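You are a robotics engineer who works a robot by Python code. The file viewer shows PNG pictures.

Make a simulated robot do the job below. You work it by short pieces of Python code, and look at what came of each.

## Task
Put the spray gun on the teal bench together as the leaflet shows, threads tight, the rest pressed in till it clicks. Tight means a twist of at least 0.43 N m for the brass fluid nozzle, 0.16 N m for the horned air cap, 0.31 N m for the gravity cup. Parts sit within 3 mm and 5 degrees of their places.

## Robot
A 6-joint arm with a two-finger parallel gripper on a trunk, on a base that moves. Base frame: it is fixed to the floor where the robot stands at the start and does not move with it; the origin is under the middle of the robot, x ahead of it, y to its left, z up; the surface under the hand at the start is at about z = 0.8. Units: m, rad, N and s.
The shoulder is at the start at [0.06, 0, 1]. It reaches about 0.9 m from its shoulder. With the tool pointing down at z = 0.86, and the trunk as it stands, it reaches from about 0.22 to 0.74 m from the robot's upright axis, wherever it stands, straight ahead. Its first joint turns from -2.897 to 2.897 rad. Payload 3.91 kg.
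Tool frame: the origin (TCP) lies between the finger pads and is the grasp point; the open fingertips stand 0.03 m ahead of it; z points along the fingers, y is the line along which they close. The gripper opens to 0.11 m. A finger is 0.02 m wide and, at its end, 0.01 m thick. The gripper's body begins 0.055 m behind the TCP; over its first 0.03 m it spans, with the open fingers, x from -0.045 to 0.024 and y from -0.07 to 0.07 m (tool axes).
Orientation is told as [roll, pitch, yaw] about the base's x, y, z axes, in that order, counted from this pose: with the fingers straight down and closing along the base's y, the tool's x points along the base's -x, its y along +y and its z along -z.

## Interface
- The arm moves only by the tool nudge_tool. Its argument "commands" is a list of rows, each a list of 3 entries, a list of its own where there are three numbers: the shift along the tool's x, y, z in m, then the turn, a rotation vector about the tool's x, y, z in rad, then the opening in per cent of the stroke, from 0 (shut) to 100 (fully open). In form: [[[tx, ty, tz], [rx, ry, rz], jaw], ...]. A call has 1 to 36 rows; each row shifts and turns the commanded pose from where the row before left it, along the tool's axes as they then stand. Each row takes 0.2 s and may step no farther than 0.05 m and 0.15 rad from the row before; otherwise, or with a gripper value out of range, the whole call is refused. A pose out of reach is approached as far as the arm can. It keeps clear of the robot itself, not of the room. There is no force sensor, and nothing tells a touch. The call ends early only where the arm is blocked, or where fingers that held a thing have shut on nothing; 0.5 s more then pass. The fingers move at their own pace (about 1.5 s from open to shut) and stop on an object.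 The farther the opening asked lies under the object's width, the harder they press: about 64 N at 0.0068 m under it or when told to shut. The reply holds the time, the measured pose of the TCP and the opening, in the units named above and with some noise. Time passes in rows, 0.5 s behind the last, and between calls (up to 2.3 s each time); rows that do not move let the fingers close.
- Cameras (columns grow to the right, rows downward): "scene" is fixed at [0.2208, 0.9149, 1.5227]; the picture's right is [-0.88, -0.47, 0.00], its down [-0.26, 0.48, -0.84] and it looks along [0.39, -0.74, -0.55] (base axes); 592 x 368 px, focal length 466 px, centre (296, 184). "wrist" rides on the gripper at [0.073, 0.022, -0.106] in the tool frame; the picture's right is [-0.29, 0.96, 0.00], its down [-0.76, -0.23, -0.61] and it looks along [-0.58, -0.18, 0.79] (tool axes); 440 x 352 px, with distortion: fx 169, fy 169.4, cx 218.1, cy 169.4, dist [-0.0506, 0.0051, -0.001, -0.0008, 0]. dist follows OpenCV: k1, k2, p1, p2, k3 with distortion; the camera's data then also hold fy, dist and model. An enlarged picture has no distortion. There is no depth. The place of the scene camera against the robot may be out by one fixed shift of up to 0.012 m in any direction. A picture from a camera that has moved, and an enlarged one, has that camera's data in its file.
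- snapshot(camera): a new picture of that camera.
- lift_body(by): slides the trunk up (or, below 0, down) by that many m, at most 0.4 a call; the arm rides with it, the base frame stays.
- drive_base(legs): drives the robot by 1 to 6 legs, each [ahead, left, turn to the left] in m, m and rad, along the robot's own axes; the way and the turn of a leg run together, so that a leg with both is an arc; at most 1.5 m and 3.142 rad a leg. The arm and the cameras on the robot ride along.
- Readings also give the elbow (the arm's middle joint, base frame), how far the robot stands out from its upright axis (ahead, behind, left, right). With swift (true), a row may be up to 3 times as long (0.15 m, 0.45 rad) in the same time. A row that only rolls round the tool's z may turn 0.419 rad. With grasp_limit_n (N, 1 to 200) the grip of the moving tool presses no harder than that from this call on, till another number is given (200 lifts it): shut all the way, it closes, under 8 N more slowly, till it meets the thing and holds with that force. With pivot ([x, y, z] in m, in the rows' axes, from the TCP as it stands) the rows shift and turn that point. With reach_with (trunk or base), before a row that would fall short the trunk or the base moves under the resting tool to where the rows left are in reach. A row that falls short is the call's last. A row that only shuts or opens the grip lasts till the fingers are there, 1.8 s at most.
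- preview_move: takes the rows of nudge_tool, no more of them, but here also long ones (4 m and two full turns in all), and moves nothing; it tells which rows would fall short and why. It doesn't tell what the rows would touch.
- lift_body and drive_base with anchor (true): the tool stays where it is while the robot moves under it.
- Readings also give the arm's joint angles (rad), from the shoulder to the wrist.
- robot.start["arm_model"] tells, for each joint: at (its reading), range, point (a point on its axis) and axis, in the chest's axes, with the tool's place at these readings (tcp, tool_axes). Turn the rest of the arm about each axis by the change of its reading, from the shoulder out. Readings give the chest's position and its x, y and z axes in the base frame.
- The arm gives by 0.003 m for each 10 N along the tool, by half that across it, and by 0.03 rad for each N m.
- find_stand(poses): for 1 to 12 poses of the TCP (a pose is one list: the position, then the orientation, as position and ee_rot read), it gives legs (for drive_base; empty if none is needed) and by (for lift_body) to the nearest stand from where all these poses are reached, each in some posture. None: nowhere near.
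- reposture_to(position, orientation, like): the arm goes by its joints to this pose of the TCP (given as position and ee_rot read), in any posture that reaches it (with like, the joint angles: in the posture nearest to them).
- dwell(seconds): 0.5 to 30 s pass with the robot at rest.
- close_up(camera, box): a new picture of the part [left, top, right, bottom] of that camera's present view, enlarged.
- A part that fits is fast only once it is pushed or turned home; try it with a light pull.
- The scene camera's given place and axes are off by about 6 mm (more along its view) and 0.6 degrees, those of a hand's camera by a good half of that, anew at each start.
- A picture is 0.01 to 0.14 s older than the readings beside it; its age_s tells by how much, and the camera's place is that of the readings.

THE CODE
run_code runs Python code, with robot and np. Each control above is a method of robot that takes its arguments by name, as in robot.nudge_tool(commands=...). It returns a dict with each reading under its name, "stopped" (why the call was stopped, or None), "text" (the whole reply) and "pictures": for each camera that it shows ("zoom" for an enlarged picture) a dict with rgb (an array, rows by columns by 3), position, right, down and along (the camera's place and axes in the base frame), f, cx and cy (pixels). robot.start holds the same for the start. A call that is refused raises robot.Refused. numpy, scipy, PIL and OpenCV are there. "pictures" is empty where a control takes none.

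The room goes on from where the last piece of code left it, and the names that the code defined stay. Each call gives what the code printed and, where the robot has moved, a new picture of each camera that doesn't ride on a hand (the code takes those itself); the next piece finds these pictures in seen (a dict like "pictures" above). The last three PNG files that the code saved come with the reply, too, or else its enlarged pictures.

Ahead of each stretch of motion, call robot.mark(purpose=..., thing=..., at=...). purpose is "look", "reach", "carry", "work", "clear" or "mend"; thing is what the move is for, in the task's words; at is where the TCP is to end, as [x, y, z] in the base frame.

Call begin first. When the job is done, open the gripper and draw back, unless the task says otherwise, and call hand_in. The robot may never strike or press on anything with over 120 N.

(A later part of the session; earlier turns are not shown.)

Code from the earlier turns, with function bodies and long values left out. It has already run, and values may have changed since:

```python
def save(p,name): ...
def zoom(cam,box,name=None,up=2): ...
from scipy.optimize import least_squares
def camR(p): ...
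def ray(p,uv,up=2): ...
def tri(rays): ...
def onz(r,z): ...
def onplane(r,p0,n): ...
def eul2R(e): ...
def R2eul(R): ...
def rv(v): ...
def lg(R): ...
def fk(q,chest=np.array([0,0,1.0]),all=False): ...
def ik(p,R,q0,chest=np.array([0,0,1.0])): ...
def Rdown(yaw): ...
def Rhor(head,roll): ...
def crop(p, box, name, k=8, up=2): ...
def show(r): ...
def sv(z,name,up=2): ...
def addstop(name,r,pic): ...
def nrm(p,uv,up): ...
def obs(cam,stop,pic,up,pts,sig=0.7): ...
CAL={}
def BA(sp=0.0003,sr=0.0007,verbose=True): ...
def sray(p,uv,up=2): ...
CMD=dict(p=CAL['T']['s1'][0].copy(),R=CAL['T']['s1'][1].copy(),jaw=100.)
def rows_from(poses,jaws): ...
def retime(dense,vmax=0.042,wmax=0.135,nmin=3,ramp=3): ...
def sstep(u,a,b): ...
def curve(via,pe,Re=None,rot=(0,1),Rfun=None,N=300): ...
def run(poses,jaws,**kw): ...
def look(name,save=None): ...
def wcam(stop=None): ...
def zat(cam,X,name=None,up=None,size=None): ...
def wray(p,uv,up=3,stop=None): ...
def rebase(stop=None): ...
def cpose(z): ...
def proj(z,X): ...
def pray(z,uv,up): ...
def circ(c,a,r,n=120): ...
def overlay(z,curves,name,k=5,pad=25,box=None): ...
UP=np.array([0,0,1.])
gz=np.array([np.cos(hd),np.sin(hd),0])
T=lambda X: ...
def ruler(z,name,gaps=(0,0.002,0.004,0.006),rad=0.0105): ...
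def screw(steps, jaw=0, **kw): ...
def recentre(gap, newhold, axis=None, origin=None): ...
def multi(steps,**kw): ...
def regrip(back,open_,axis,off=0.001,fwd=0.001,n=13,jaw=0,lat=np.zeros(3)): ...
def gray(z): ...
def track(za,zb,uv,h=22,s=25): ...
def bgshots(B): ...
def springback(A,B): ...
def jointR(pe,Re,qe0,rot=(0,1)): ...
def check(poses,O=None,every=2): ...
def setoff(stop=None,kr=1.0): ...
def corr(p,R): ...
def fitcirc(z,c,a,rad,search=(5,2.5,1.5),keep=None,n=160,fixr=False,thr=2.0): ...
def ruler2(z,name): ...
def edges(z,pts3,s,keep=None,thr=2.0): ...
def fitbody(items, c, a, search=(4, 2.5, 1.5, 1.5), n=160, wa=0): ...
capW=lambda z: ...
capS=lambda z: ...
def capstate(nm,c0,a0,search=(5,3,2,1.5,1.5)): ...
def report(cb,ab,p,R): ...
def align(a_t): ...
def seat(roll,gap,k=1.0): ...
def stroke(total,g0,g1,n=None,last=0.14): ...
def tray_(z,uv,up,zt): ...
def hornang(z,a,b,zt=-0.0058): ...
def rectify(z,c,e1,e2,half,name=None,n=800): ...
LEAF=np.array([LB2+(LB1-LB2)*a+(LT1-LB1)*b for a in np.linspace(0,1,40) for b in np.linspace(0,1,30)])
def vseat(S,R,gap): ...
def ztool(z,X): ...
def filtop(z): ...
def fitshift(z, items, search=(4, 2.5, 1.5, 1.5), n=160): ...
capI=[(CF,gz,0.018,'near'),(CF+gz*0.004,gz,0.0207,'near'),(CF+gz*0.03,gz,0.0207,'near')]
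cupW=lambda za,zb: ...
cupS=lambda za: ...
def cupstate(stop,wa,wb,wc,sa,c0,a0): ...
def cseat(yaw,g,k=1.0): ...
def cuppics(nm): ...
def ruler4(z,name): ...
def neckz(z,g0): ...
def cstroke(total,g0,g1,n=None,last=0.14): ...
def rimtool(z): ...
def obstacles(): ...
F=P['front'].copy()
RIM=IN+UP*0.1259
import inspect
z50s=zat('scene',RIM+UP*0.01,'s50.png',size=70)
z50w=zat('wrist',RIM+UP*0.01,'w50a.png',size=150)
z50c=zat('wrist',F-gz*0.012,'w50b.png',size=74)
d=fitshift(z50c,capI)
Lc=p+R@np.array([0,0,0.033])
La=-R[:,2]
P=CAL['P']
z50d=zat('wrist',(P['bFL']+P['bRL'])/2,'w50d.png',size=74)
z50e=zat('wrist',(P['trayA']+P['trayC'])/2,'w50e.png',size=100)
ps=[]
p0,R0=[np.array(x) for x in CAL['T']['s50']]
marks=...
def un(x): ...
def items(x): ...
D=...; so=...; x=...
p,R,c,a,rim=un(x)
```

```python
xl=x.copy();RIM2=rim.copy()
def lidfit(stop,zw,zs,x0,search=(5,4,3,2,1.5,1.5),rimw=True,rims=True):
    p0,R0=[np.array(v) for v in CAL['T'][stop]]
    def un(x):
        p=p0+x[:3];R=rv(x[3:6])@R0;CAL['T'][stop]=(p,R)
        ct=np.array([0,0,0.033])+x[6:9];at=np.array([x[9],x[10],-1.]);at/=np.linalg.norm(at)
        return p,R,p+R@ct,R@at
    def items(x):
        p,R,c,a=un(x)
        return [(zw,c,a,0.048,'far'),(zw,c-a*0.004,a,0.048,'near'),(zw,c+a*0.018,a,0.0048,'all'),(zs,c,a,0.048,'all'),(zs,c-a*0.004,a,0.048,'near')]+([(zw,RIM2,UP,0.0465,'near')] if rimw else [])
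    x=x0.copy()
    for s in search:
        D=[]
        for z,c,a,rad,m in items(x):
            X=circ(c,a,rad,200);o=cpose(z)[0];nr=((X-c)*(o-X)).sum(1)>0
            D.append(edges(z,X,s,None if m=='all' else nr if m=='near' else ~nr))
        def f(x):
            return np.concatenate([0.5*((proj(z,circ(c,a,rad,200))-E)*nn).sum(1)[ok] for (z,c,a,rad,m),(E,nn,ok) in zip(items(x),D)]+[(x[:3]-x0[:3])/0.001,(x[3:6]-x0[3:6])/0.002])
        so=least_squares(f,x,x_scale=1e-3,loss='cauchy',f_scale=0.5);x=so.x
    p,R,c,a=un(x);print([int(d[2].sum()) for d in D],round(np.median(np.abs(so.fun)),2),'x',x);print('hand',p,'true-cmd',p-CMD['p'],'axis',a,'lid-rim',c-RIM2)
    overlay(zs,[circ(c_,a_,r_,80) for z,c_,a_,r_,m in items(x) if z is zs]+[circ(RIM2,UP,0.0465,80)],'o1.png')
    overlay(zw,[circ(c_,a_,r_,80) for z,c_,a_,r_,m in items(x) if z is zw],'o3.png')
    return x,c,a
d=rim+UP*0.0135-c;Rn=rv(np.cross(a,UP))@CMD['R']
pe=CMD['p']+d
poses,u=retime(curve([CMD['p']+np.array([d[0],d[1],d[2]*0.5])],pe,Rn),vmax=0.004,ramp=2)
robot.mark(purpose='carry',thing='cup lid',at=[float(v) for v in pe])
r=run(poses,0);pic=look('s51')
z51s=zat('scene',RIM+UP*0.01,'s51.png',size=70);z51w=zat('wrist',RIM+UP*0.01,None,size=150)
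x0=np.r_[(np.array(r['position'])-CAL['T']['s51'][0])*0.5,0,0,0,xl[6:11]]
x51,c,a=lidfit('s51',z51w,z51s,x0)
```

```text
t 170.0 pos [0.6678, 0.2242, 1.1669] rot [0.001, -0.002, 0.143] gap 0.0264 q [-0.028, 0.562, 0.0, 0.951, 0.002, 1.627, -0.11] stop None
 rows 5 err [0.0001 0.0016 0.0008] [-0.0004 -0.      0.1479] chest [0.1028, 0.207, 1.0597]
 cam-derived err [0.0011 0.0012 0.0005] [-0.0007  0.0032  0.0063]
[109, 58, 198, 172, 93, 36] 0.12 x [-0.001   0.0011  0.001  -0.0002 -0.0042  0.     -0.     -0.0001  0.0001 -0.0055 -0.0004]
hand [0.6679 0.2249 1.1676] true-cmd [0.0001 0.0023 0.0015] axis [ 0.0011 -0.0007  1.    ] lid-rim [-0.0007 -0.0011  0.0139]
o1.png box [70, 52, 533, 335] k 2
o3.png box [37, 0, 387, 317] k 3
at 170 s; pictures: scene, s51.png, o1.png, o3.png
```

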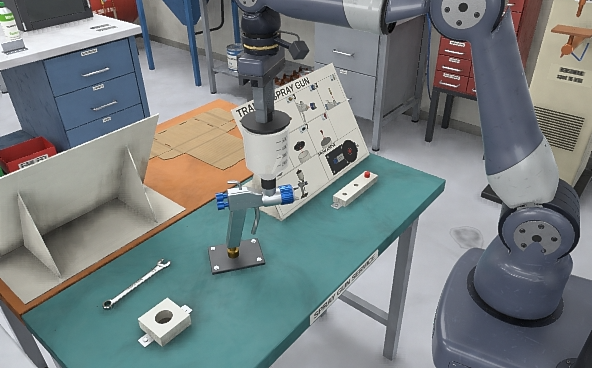

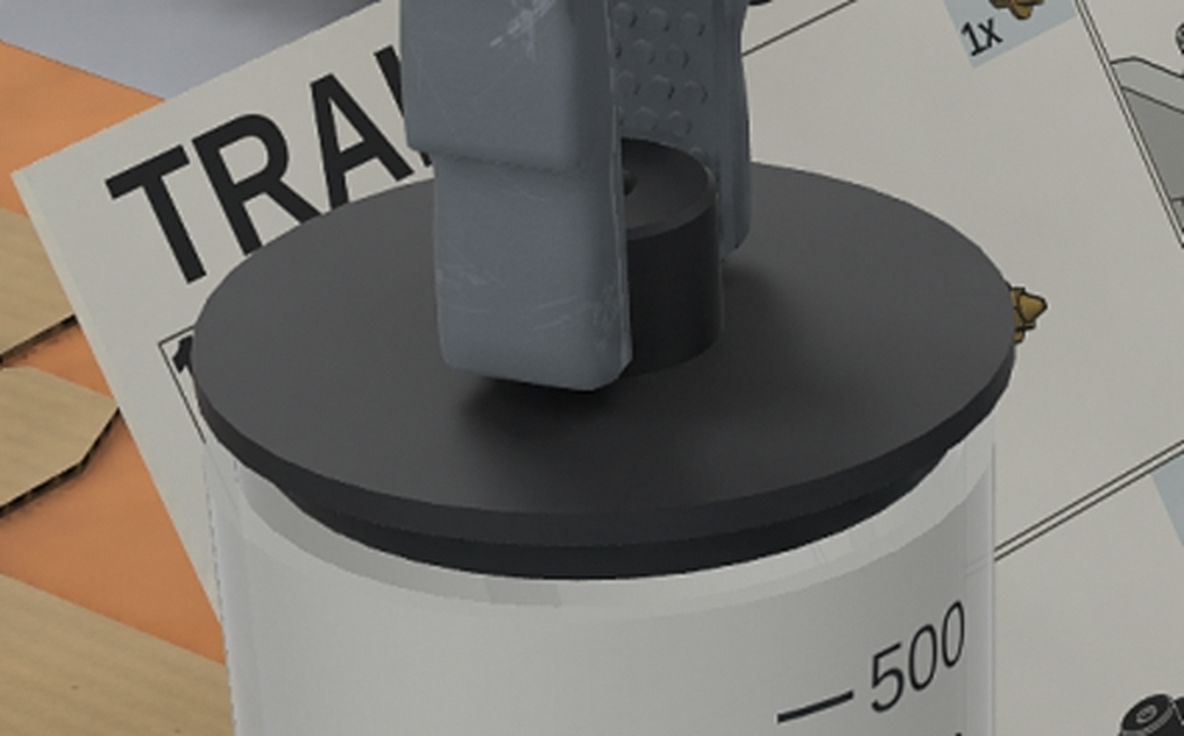

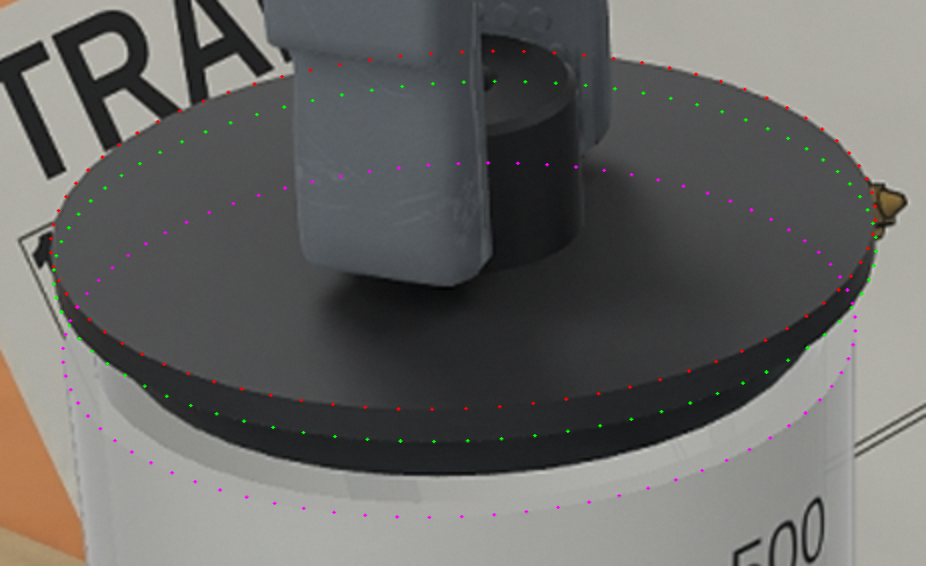

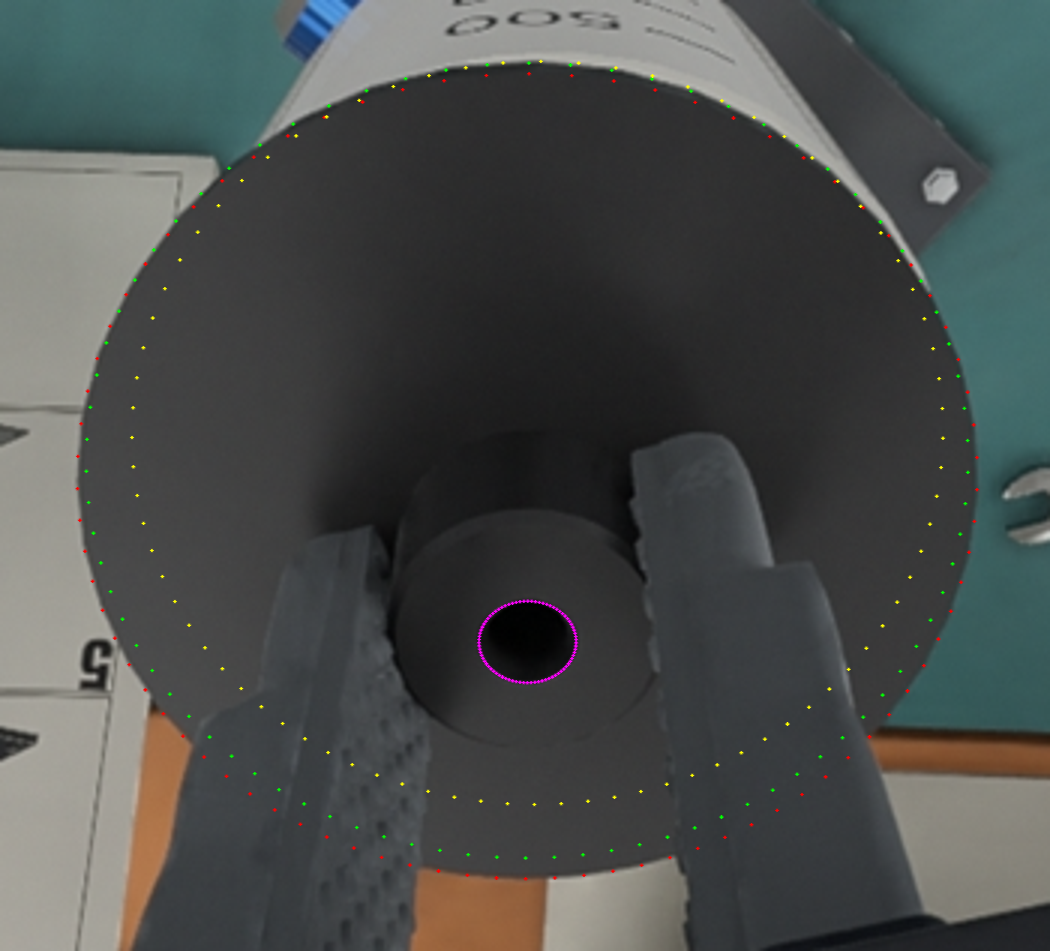

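```python
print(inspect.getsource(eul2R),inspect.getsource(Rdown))
R0=np.diag([-1.,1,-1])
print(lg(eul2R(r['ee_rot'])@CMD['R'].T))
import types
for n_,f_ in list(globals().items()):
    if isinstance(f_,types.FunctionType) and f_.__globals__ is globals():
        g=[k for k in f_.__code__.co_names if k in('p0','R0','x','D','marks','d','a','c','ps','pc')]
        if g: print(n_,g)
base=CMD['p']+np.array([0.0006,0.0009,0]);Rc_=CMD['R'].copy()
seatL=base-UP*0.0099
poses=[(base-UP*h,Rc_) for h in (0.0006,0.002,0.004,0.006,0.008,0.010,0.0117,0.0129)]
robot.mark(purpose='work',thing='cup lid',at=[float(v) for v in seatL])
r=run(poses,0);pic=look('s52')
z52s=zat('scene',RIM+UP*0.01,'s52.png',size=70);z52w=zat('wrist',RIM+UP*0.005,None,size=150)
x0=np.r_[(np.array(r['position'])-CAL['T']['s52'][0])*0.5,0,0,0,xl[6:11]]
x52,c,a=lidfit('s52',z52w,z52s,x0,rimw=False)
```

```text
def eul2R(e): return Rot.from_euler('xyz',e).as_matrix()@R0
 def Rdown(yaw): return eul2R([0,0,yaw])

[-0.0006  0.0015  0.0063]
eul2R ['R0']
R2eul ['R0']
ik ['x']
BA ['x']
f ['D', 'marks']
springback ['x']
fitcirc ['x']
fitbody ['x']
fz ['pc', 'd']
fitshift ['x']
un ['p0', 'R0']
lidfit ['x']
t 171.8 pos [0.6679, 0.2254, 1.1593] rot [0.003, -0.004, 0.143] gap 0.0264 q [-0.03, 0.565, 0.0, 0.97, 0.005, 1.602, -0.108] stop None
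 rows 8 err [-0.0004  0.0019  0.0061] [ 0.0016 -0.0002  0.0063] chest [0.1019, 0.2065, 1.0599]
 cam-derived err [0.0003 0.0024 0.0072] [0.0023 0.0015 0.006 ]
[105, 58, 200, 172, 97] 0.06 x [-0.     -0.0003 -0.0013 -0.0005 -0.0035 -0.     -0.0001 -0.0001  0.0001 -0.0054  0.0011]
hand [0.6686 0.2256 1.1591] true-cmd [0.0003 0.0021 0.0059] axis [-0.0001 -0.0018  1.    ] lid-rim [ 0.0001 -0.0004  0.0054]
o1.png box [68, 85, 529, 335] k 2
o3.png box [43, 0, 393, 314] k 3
at 172 s; pictures: scene, s52.png, o1.png, o3.png
```

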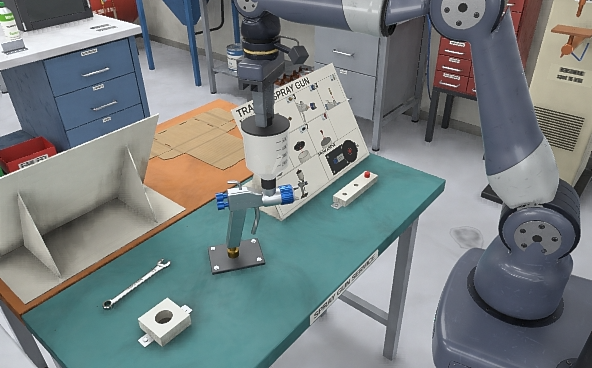

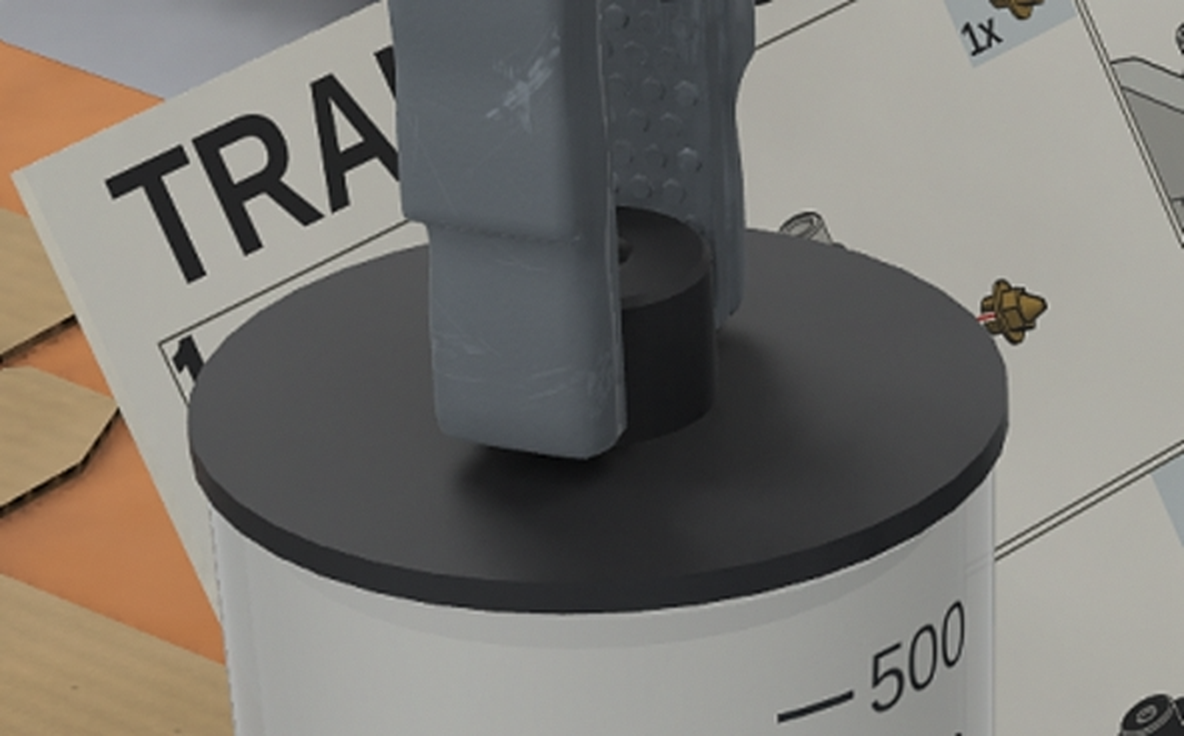

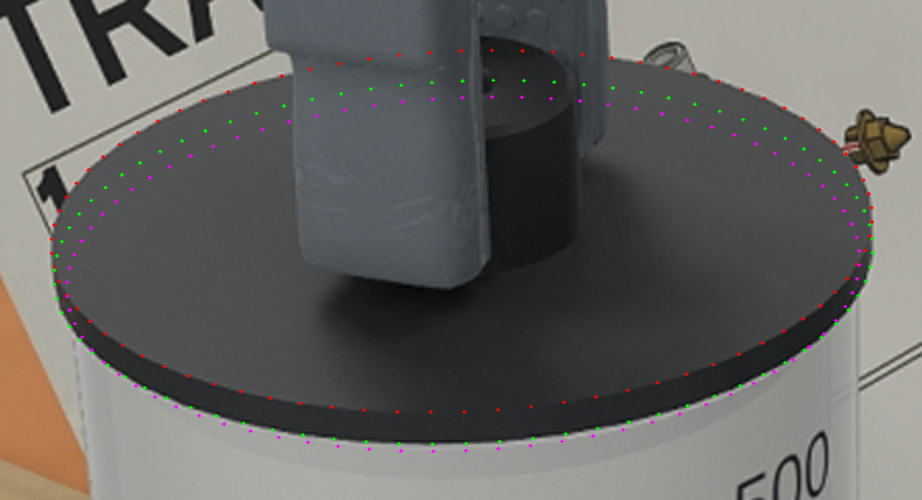

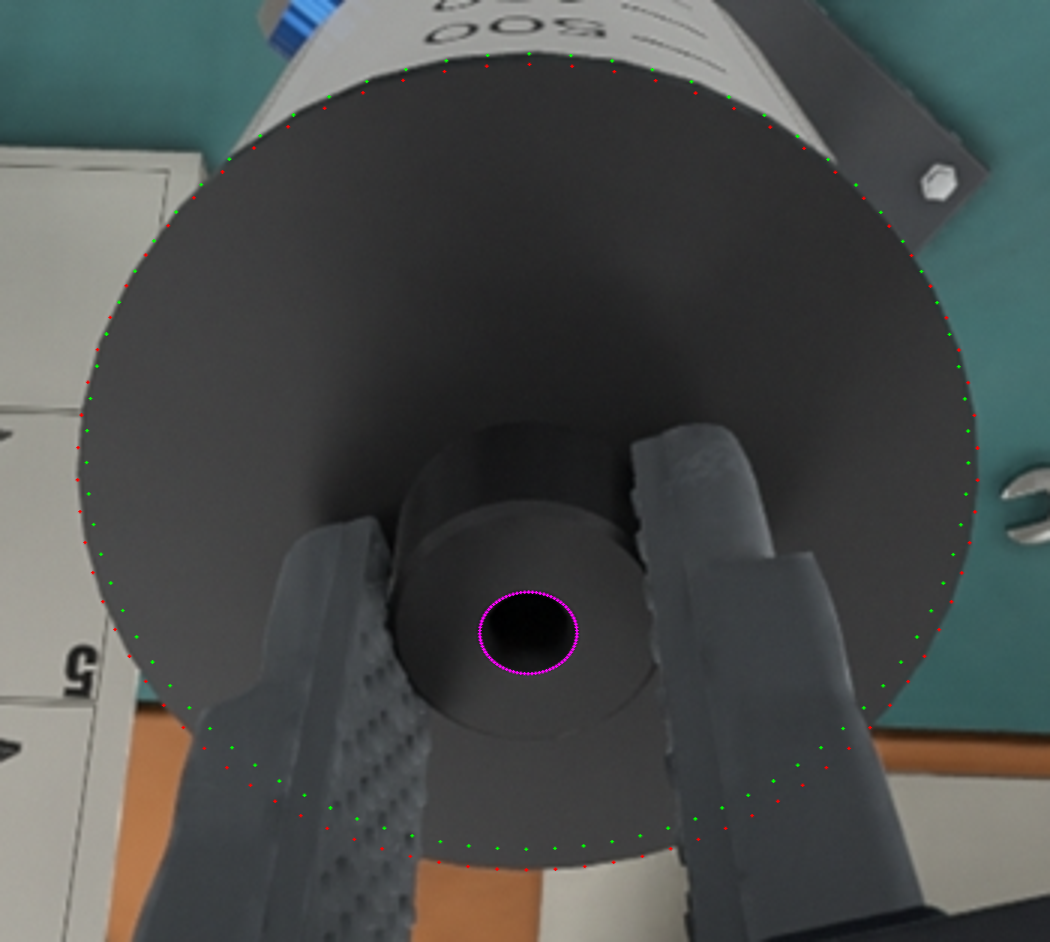

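```python
poses=[(seatL-UP*h,Rc_) for h in (0.0045,0.0063,0.008,0.008)]
robot.mark(purpose='work',thing='cup lid',at=[float(v) for v in seatL])
r=run(poses,0);pic=look('s53')
z53s=zat('scene',RIM+UP*0.01,'s53.png',size=70);z53w=zat('wrist',RIM+UP*0.005,None,size=150)
x0=np.r_[(np.array(r['position'])-CAL['T']['s53'][0])*0.5,0,0,0,xl[6:11]]
x53,c,a=lidfit('s53',z53w,z53s,x0,rimw=False)
print('lid edge',track(z52s,z53s,(110,170)),'cup text',track(z52s,z53s,(460,325)))
```

```text
t 172.7 pos [0.6684, 0.2258, 1.1575] rot [0.001, -0.007, 0.144] gap 0.0264 q [-0.031, 0.564, 0.0, 0.976, 0.003, 1.597, -0.11] stop None
 rows 4 err [0.0001 0.0023 0.0093] [ 0.0001 -0.0034  0.0073] chest [0.1018, 0.2068, 1.0599]
 cam-derived err [0.0002 0.0037 0.0103] [ 0.0008 -0.0027  0.0071]
[105, 58, 198, 174, 97] 0.06 x [-0.0001 -0.0014 -0.0006 -0.0002 -0.0015 -0.     -0.     -0.0001  0.0001 -0.0071  0.0006]
hand [0.6684 0.2259 1.1579] true-cmd [0.0001 0.0024 0.0097] axis [-0.0006 -0.001   1.    ] lid-rim [-0.     -0.0001  0.0043]
o1.png box [69, 89, 529, 337] k 2
o3.png box [46, 0, 396, 311] k 3
lid edge (array([0.2036, 0.1837]), np.float32(0.88843805)) cup text (array([0.2077, 0.1614]), np.float32(0.97750163))
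at 173 s; pictures: scene, s53.png, o1.png, o3.png
```

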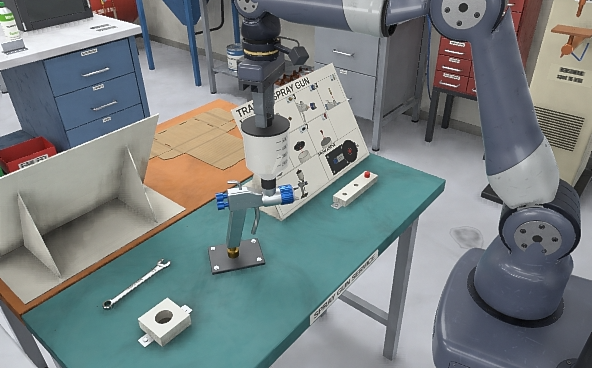

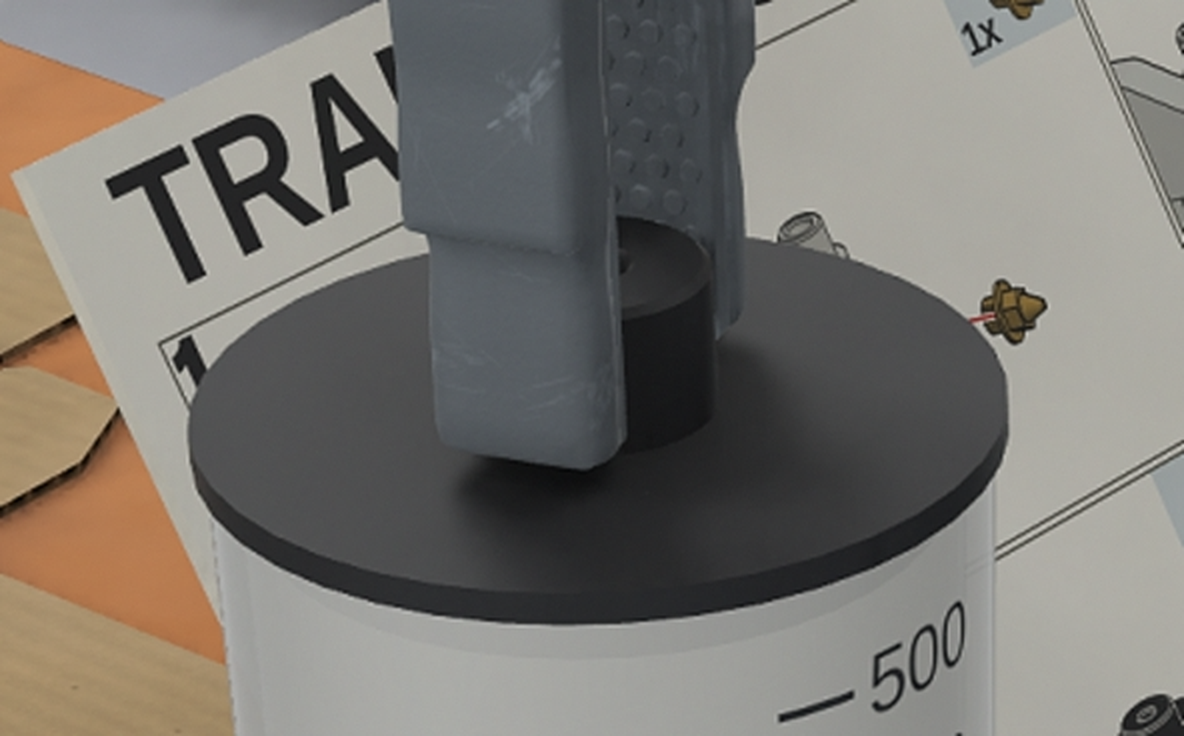

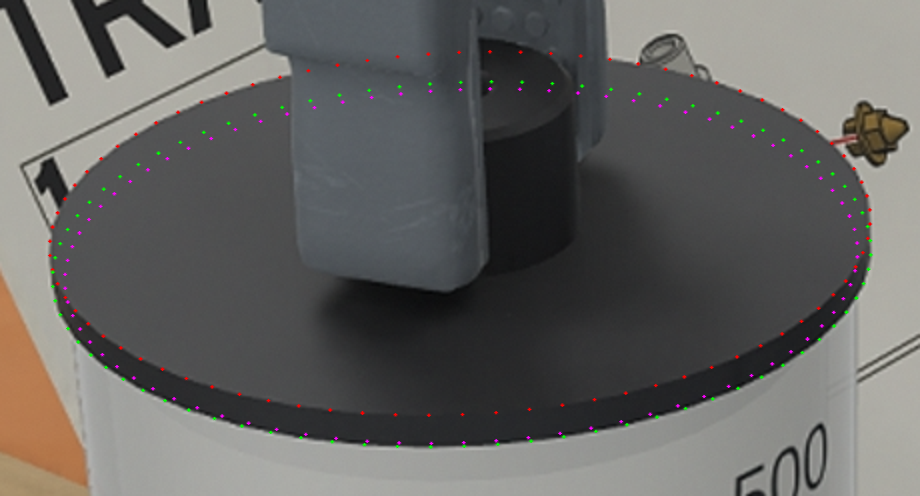

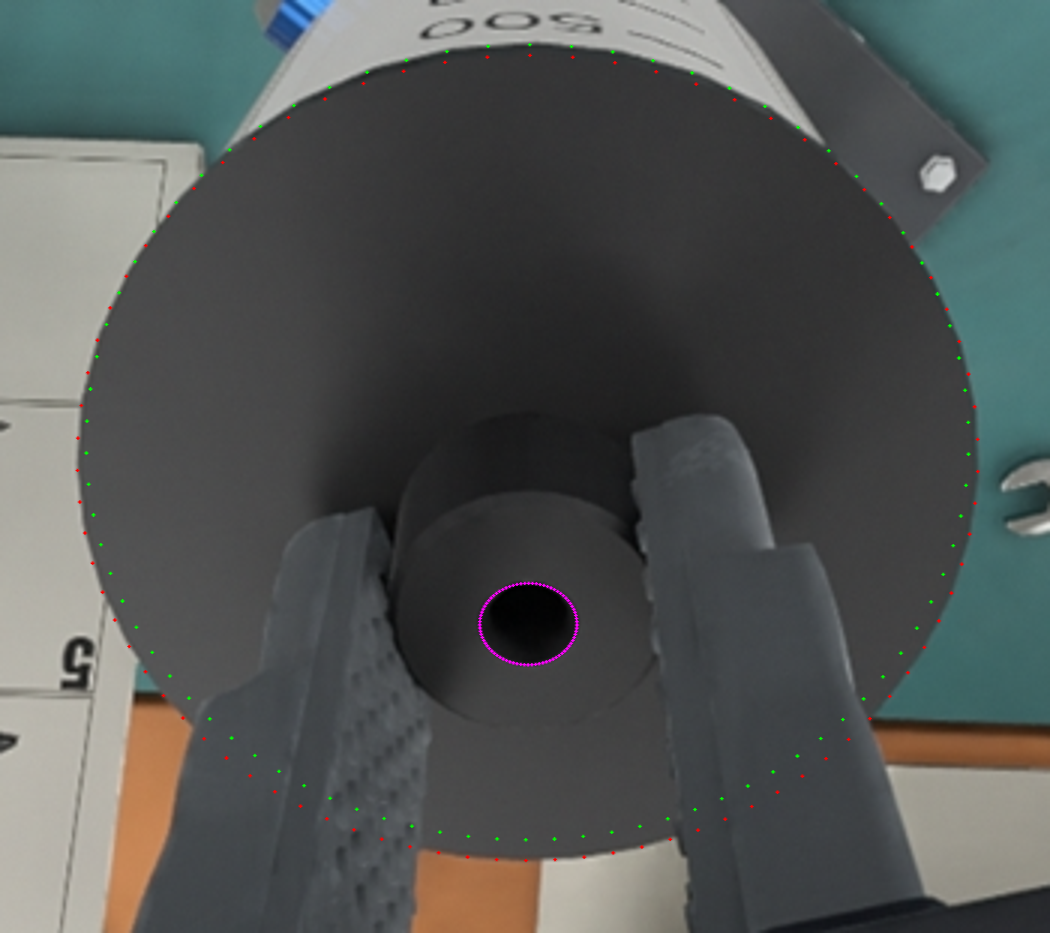

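```python
c53=c.copy()
poses=[(seatL+UP*h,Rc_) for h in (-0.005,-0.001,0.0012,0.0024)]
robot.mark(purpose='work',thing='cup lid',at=[float(v) for v in seatL])
r=run(poses,0);pic=look('s54')
z54s=zat('scene',RIM+UP*0.01,'s54.png',size=70);z54w=zat('wrist',RIM+UP*0.005,None,size=150)
x0=np.r_[(np.array(r['position'])-CAL['T']['s54'][0])*0.5,0,0,0,xl[6:11]]
x54,c,a=lidfit('s54',z54w,z54s,x0,rimw=False)
for zz in (z52s,z53s,z54s):
    cc,rr,uv=fitcirc(zz,c53,UP,0.048,search=(7,3,1.5,1.5),fixr=True)
print(track(z53s,z54s,(300,215)),track(z52s,z53s,(300,215)))
```

```text
t 173.8 pos [0.6686, 0.2258, 1.1576] rot [0.002, -0.001, 0.144] gap 0.0264 q [-0.031, 0.564, 0.0, 0.974, 0.003, 1.6, -0.108] stop None
 rows 4 err [ 0.0003  0.0023 -0.001 ] [0.0002 0.0027 0.0073] chest [0.1023, 0.2066, 1.0595]
 cam-derived err [0.0013 0.0029 0.0007] [-0.0002  0.0012  0.006 ]
[106, 57, 200, 172, 96] 0.06 x [-0.001  -0.0006 -0.0014 -0.0001 -0.0041  0.     -0.     -0.0001  0.0001 -0.0077  0.0001]
hand [0.6686 0.2259 1.1579] true-cmd [ 0.0003  0.0023 -0.0007] axis [ 0.0013 -0.0004  1.    ] lid-rim [ 0.0001 -0.0002  0.0043]
o1.png box [68, 89, 528, 337] k 2
o3.png box [46, 0, 396, 314] k 3
  fit n 135 med 0.13 r 0.048 uv [299.285  196.7077]
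  fit n 142 med 0.13 r 0.048 uv [299.387  201.8077]
  fit n 135 med 0.13 r 0.048 uv [298.8932 201.5127]
(array([-0.6133, -0.2127]), np.float32(0.9908256)) (array([0.1177, 5.3235]), np.float32(0.99383754))
at 174 s; pictures: scene, s54.png, o1.png, o3.png
```

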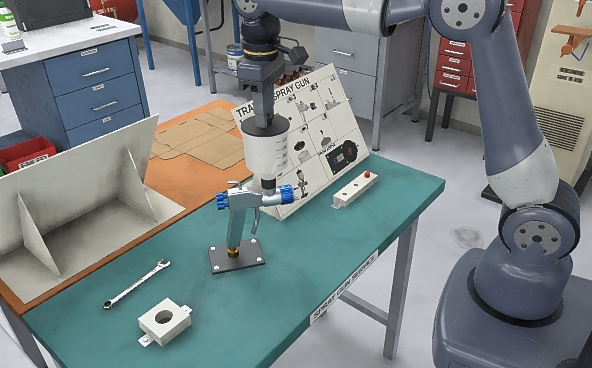

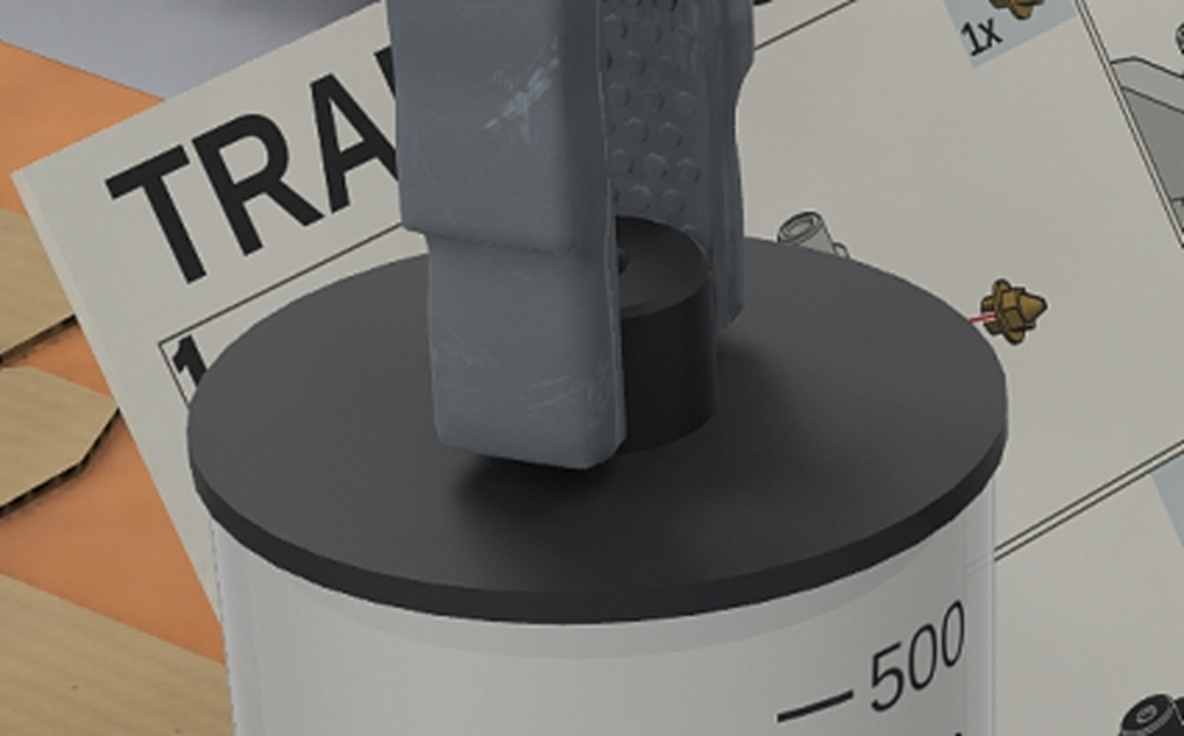

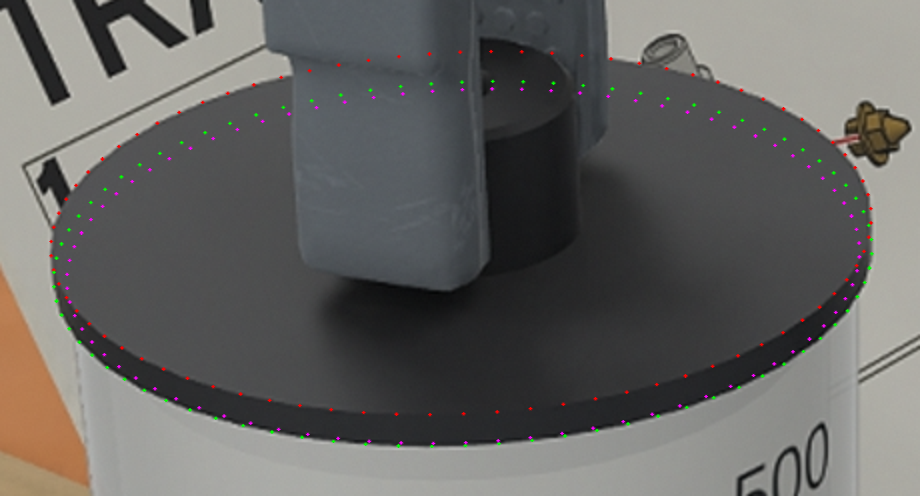

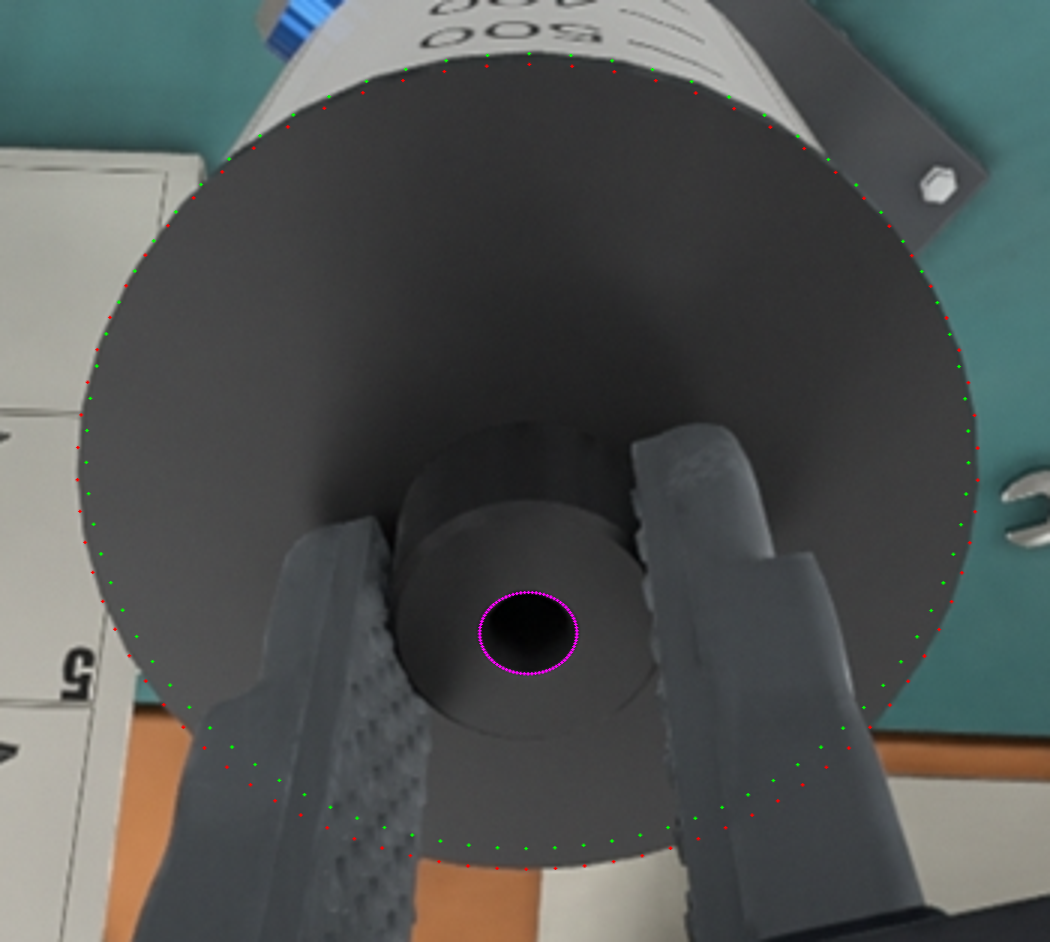

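```python
LIDC=c.copy();HOLE=LIDC+UP*0.018;print(HOLE)
Rp=Rdown(np.radians(-30));PT=np.array([0.5753,-0.1424,0.834])
hov=np.array([PT[0],PT[1],0.878])
p_=CMD['p']
dense=curve([p_+UP*0.055,p_+np.array([-0.045,-0.17,0.035]),hov+np.array([0,0.0,0.17])],hov,Rp,rot=(0.1,0.8))
poses,u=retime(dense)
lidpts=np.vstack([circ(LIDC,UP,0.048,40),circ(LIDC,UP,0.03,30),circ(HOLE,UP,0.014,20)])
O=np.vstack([obstacles(),lidpts]);check(poses,O,1);print();check(poses,LEAF,2)
print(robot.preview_move(commands=rows_from(poses,[36]*len(poses)))['text'][:400])
```

```text
[0.6689 0.2259 1.1429]
0 [0.668 0.222 1.172] [-0.03  0.56  0.    0.94  0.    1.64 -0.11] 0.0 low 1.142 near 0.017
1 [0.664 0.208 1.193] [-0.    0.55  0.    0.89  0.    1.69 -0.13] 0.0 low 1.163 near 0.032
2 [0.655 0.172 1.205] [ 0.07  0.53  0.    0.9   0.    1.72 -0.2 ] 0.0 low 1.175 near 0.033
3 [0.645 0.134 1.203] [ 0.15  0.51  0.    0.93  0.    1.7  -0.25] 0.0 low 1.173 near 0.045
4 [0.635 0.096 1.195] [ 0.23  0.5   0.    0.97  0.    1.68 -0.27] 0.0 low 1.165 near 0.053
5 [0.625 0.06  1.182] [ 0.31  0.5   0.    1.    0.    1.64 -0.27] 0.0 low 1.152 near 0.076
6 [0.616 0.025 1.165] [ 0.38  0.51  0.    1.03  0.    1.59 -0.26] 0.0 low 1.135 near 0.106
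7 [ 0.608 -0.009  1.146] [ 0.45  0.53  0.    1.06  0.    1.55 -0.23] 0.0 low 1.116 near 0.14
8 [ 0.6   -0.041  1.124] [ 0.51  0.57  0.    1.08  0.    1.5  -0.2 ] 0.0 low 1.094 near 0.166
9 [ 0.593 -0.07   1.098] [ 0.57  0.61  0.    1.09  0.    1.44 -0.18] 0.0 low 1.068 near 0.188
10 [ 0.587 -0.095  1.068] [ 0.62  0.65  0.    1.11 -0.    1.38 -0.16] 0.0 low 1.038 near 0.21
11 [ 0.582 -0.114  1.033] [ 0.65  0.7   0.    1.14 -0.    1.3  -0.14] 0.0 low 1.003 near 0.229
12 [ 0.579 -0.127  0.996] [ 0.67  0.76  0.    1.16 -0.    1.22 -0.15] 0.0 low 0.966 near 0.245
13 [ 0.577 -0.136  0.957] [ 0.69  0.82  0.    1.18 -0.    1.14 -0.17] 0.0 low 0.927 near 0.251
14 [ 0.576 -0.141  0.918] [ 0.7   0.88  0.    1.2  -0.    1.06 -0.17] 0.0 low 0.888 near 0.252
15 [ 0.575 -0.142  0.891] [ 0.7   0.93  0.    1.21 -0.    1.   -0.18] 0.0 low 0.861 near 0.253
16 [ 0.575 -0.142  0.878] [ 0.7   0.95  0.    1.21 -0.    0.98 -0.18] 0.0 low 0.848 near 0.253

0 [0.668 0.222 1.172] [-0.03  0.56  0.    0.94  0.    1.64 -0.11] 0.0 low 1.142 near 0.201
2 [0.655 0.172 1.205] [ 0.07  0.53  0.    0.9   0.    1.72 -0.2 ] 0.0 low 1.175 near 0.216
4 [0.635 0.096 1.195] [ 0.23  0.5   0.    0.97  0.    1.68 -0.27] 0.0 low 1.165 near 0.22
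6 [0.616 0.025 1.165] [ 0.38  0.51  0.    1.03  0.    1.59 -0.26] 0.0 low 1.135 near 0.218
8 [ 0.6   -0.041  1.124] [ 0.51  0.57  0.    1.08  0.    1.5  -0.2 ] 0.0 low 1.094 near 0.198
10 [ 0.587 -0.095  1.068] [ 0.62  0.65  0.    1.11 -0.    1.38 -0.16] 0.0 low 1.038 near 0.166
12 [ 0.579 -0.127  0.996] [ 0.67  0.76  0.    1.16 -0.    1.22 -0.15] 0.0 low 0.966 near 0.13
14 [ 0.576 -0.141  0.918] [ 0.7   0.88  0.    1.2  -0.    1.06 -0.17] 0.0 low 0.888 near 0.093
16 [ 0.575 -0.142  0.878] [ 0.7   0.95  0.    1.21 -0.    0.98 -0.18] 0.0 low 0.848 near 0.074
every row is in reach
at 174 s; pictures: scene
```

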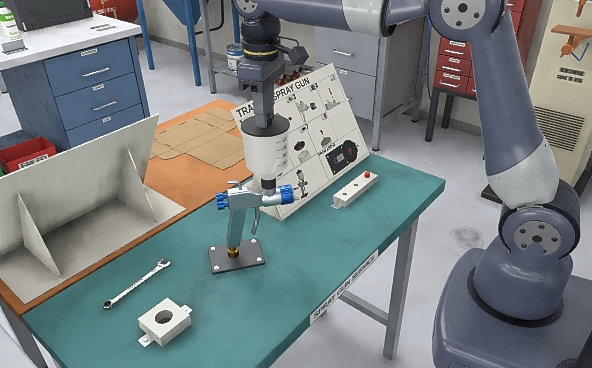

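```python
robot.mark(purpose='clear',thing='cup lid',at=[float(v) for v in CMD['p']+UP*0.03])
r=run([(CMD['p'].copy(),CMD['R'].copy())],38)
p_=CMD['p']
dense=curve([p_+UP*0.02,p_+UP*0.058,p_+np.array([-0.045,-0.17,0.035]),hov+np.array([0,0.0,0.17])],hov,Rp,rot=(0.1,0.8))
poses,u=retime(dense,ramp=4);print([np.round(q[0]-p_,4) for q in poses[:4]])
assert r['opening']>0.038 if 'opening' in r else True
robot.mark(purpose='reach',thing='vent plug',at=[float(PT[0]),float(PT[1]),0.853])
r=run(poses,[38 if uu<0.4 else 30 for uu in u]);pic=look('s55','w55.png')
z55w=zat('wrist',PT-UP*0.005,'w55a.png');z55s=zat('scene',PT+UP*0.01,'s55.png',size=60)
```

```text
t 174.4 pos [0.6695, 0.224, 1.1601] rot [0.004, -0.003, 0.143] gap 0.0421 q [-0.03, 0.565, 0.0, 0.967, 0.003, 1.606, -0.112] stop None
 rows 1 err [0.0012 0.0005 0.0015] [0.0025 0.001  0.0063] chest [0.1026, 0.2062, 1.0592]
[array([-0.    , -0.    ,  0.0102]), array([0.    , 0.    , 0.0307]), array([-0.0045, -0.017 ,  0.0499]), array([-0.015 , -0.0565,  0.0497])]
t 179.0 pos [0.5757, -0.1426, 0.8805] rot [0.001, 0.0, -0.522] gap 0.033 q [0.703, 0.944, 0.0, 1.211, 0.0, 0.986, -0.178] stop None
 rows 18 err [ 0.0004 -0.0002  0.0025] [ 0.0009 -0.0005  0.0016] chest [0.1017, 0.2059, 1.0592]
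 cam-derived err [-0.0006  0.0009  0.0008] [0.0016 0.0009 0.0033]
at 179 s; pictures: scene, w55.png, w55a.png, s55.png
```

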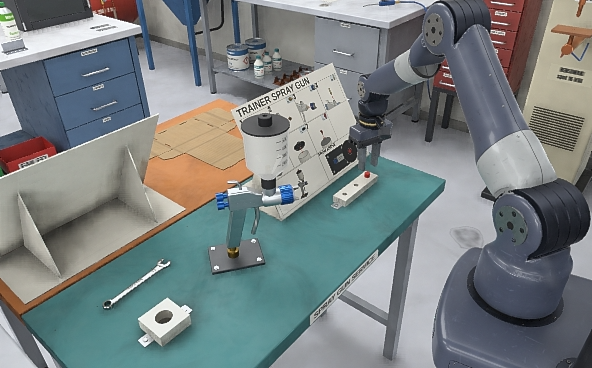

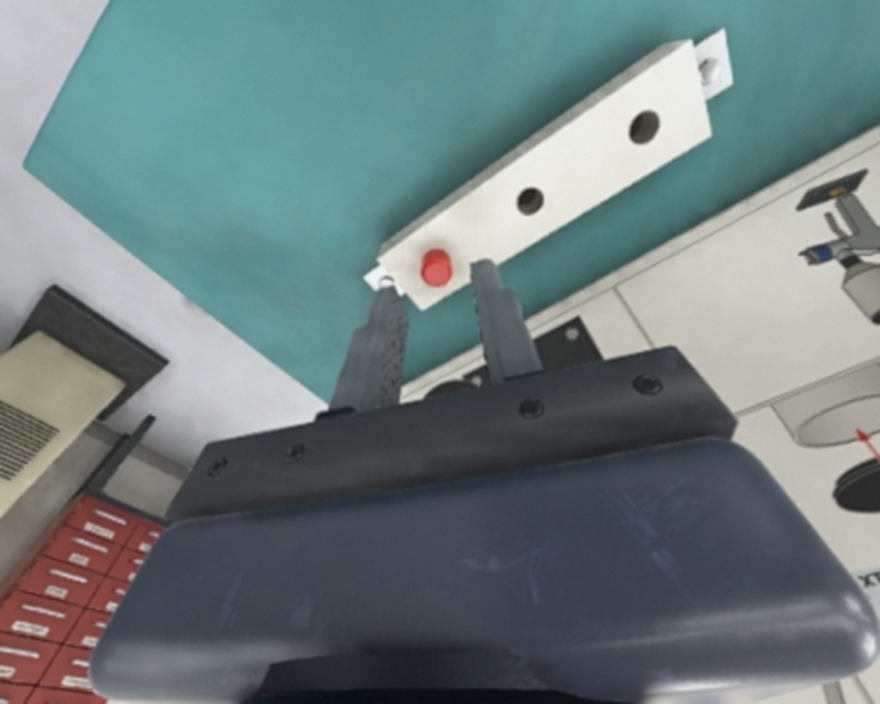

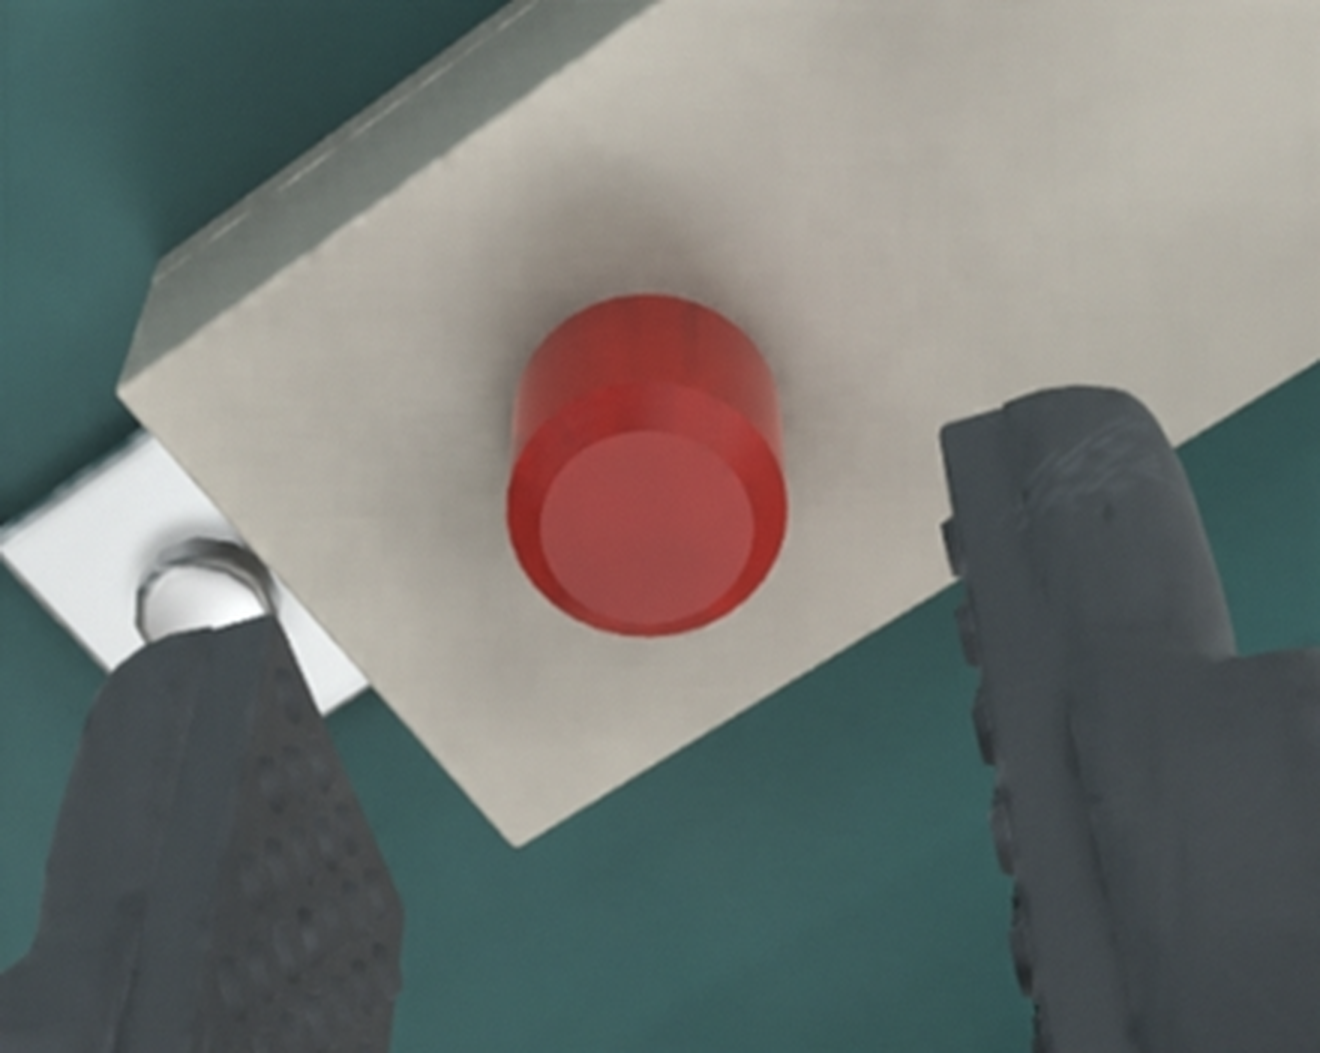

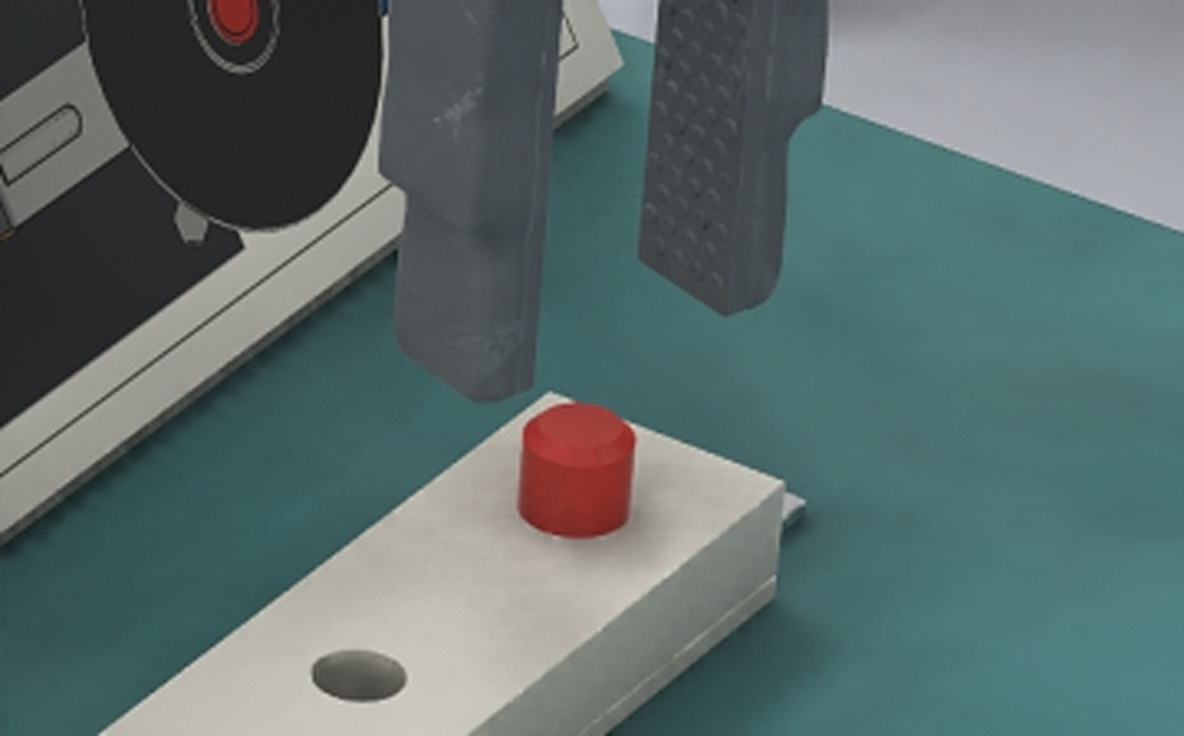

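```python
z55b=zat('wrist',(P['trayA']+P['trayB'])/2,'w55b.png',size=90)
print(proj(z55b,np.array([P[k] for k in ['trayA','trayB','tabA','tabB']]))*3)
print(proj(z55w,np.array([P[k] for k in ['trayC','trayD','plug_top']]))*3)
print(proj(z55s,np.array([P[k] for k in ['trayC','trayD','plug_top']]))*2)
z55l=zat('scene',RIM+UP*0.01,'s55l.png',size=70)
z55k=zat('scene',HOLE,'s55k.png',size=30)
cc,rr,uv=fitcirc(z55l,c53,UP,0.048,search=(7,3,1.5,1.5),fixr=True)
```

```text
[[679.3797 848.8028]
 [580.5497 188.3574]
 [846.8643 483.3884]
 [804.9396 103.4059]]
[[120.0661 425.6933]
 [516.9798 886.7115]
 [646.1924 562.3479]]
[[785.3013 482.8332]
 [549.7587 390.2805]
 [582.2648 429.0567]]
  fit n 146 med 0.13 r 0.048 uv [299.0317 201.7853]
at 179 s; pictures: w55b.png, s55l.png, s55k.png
```

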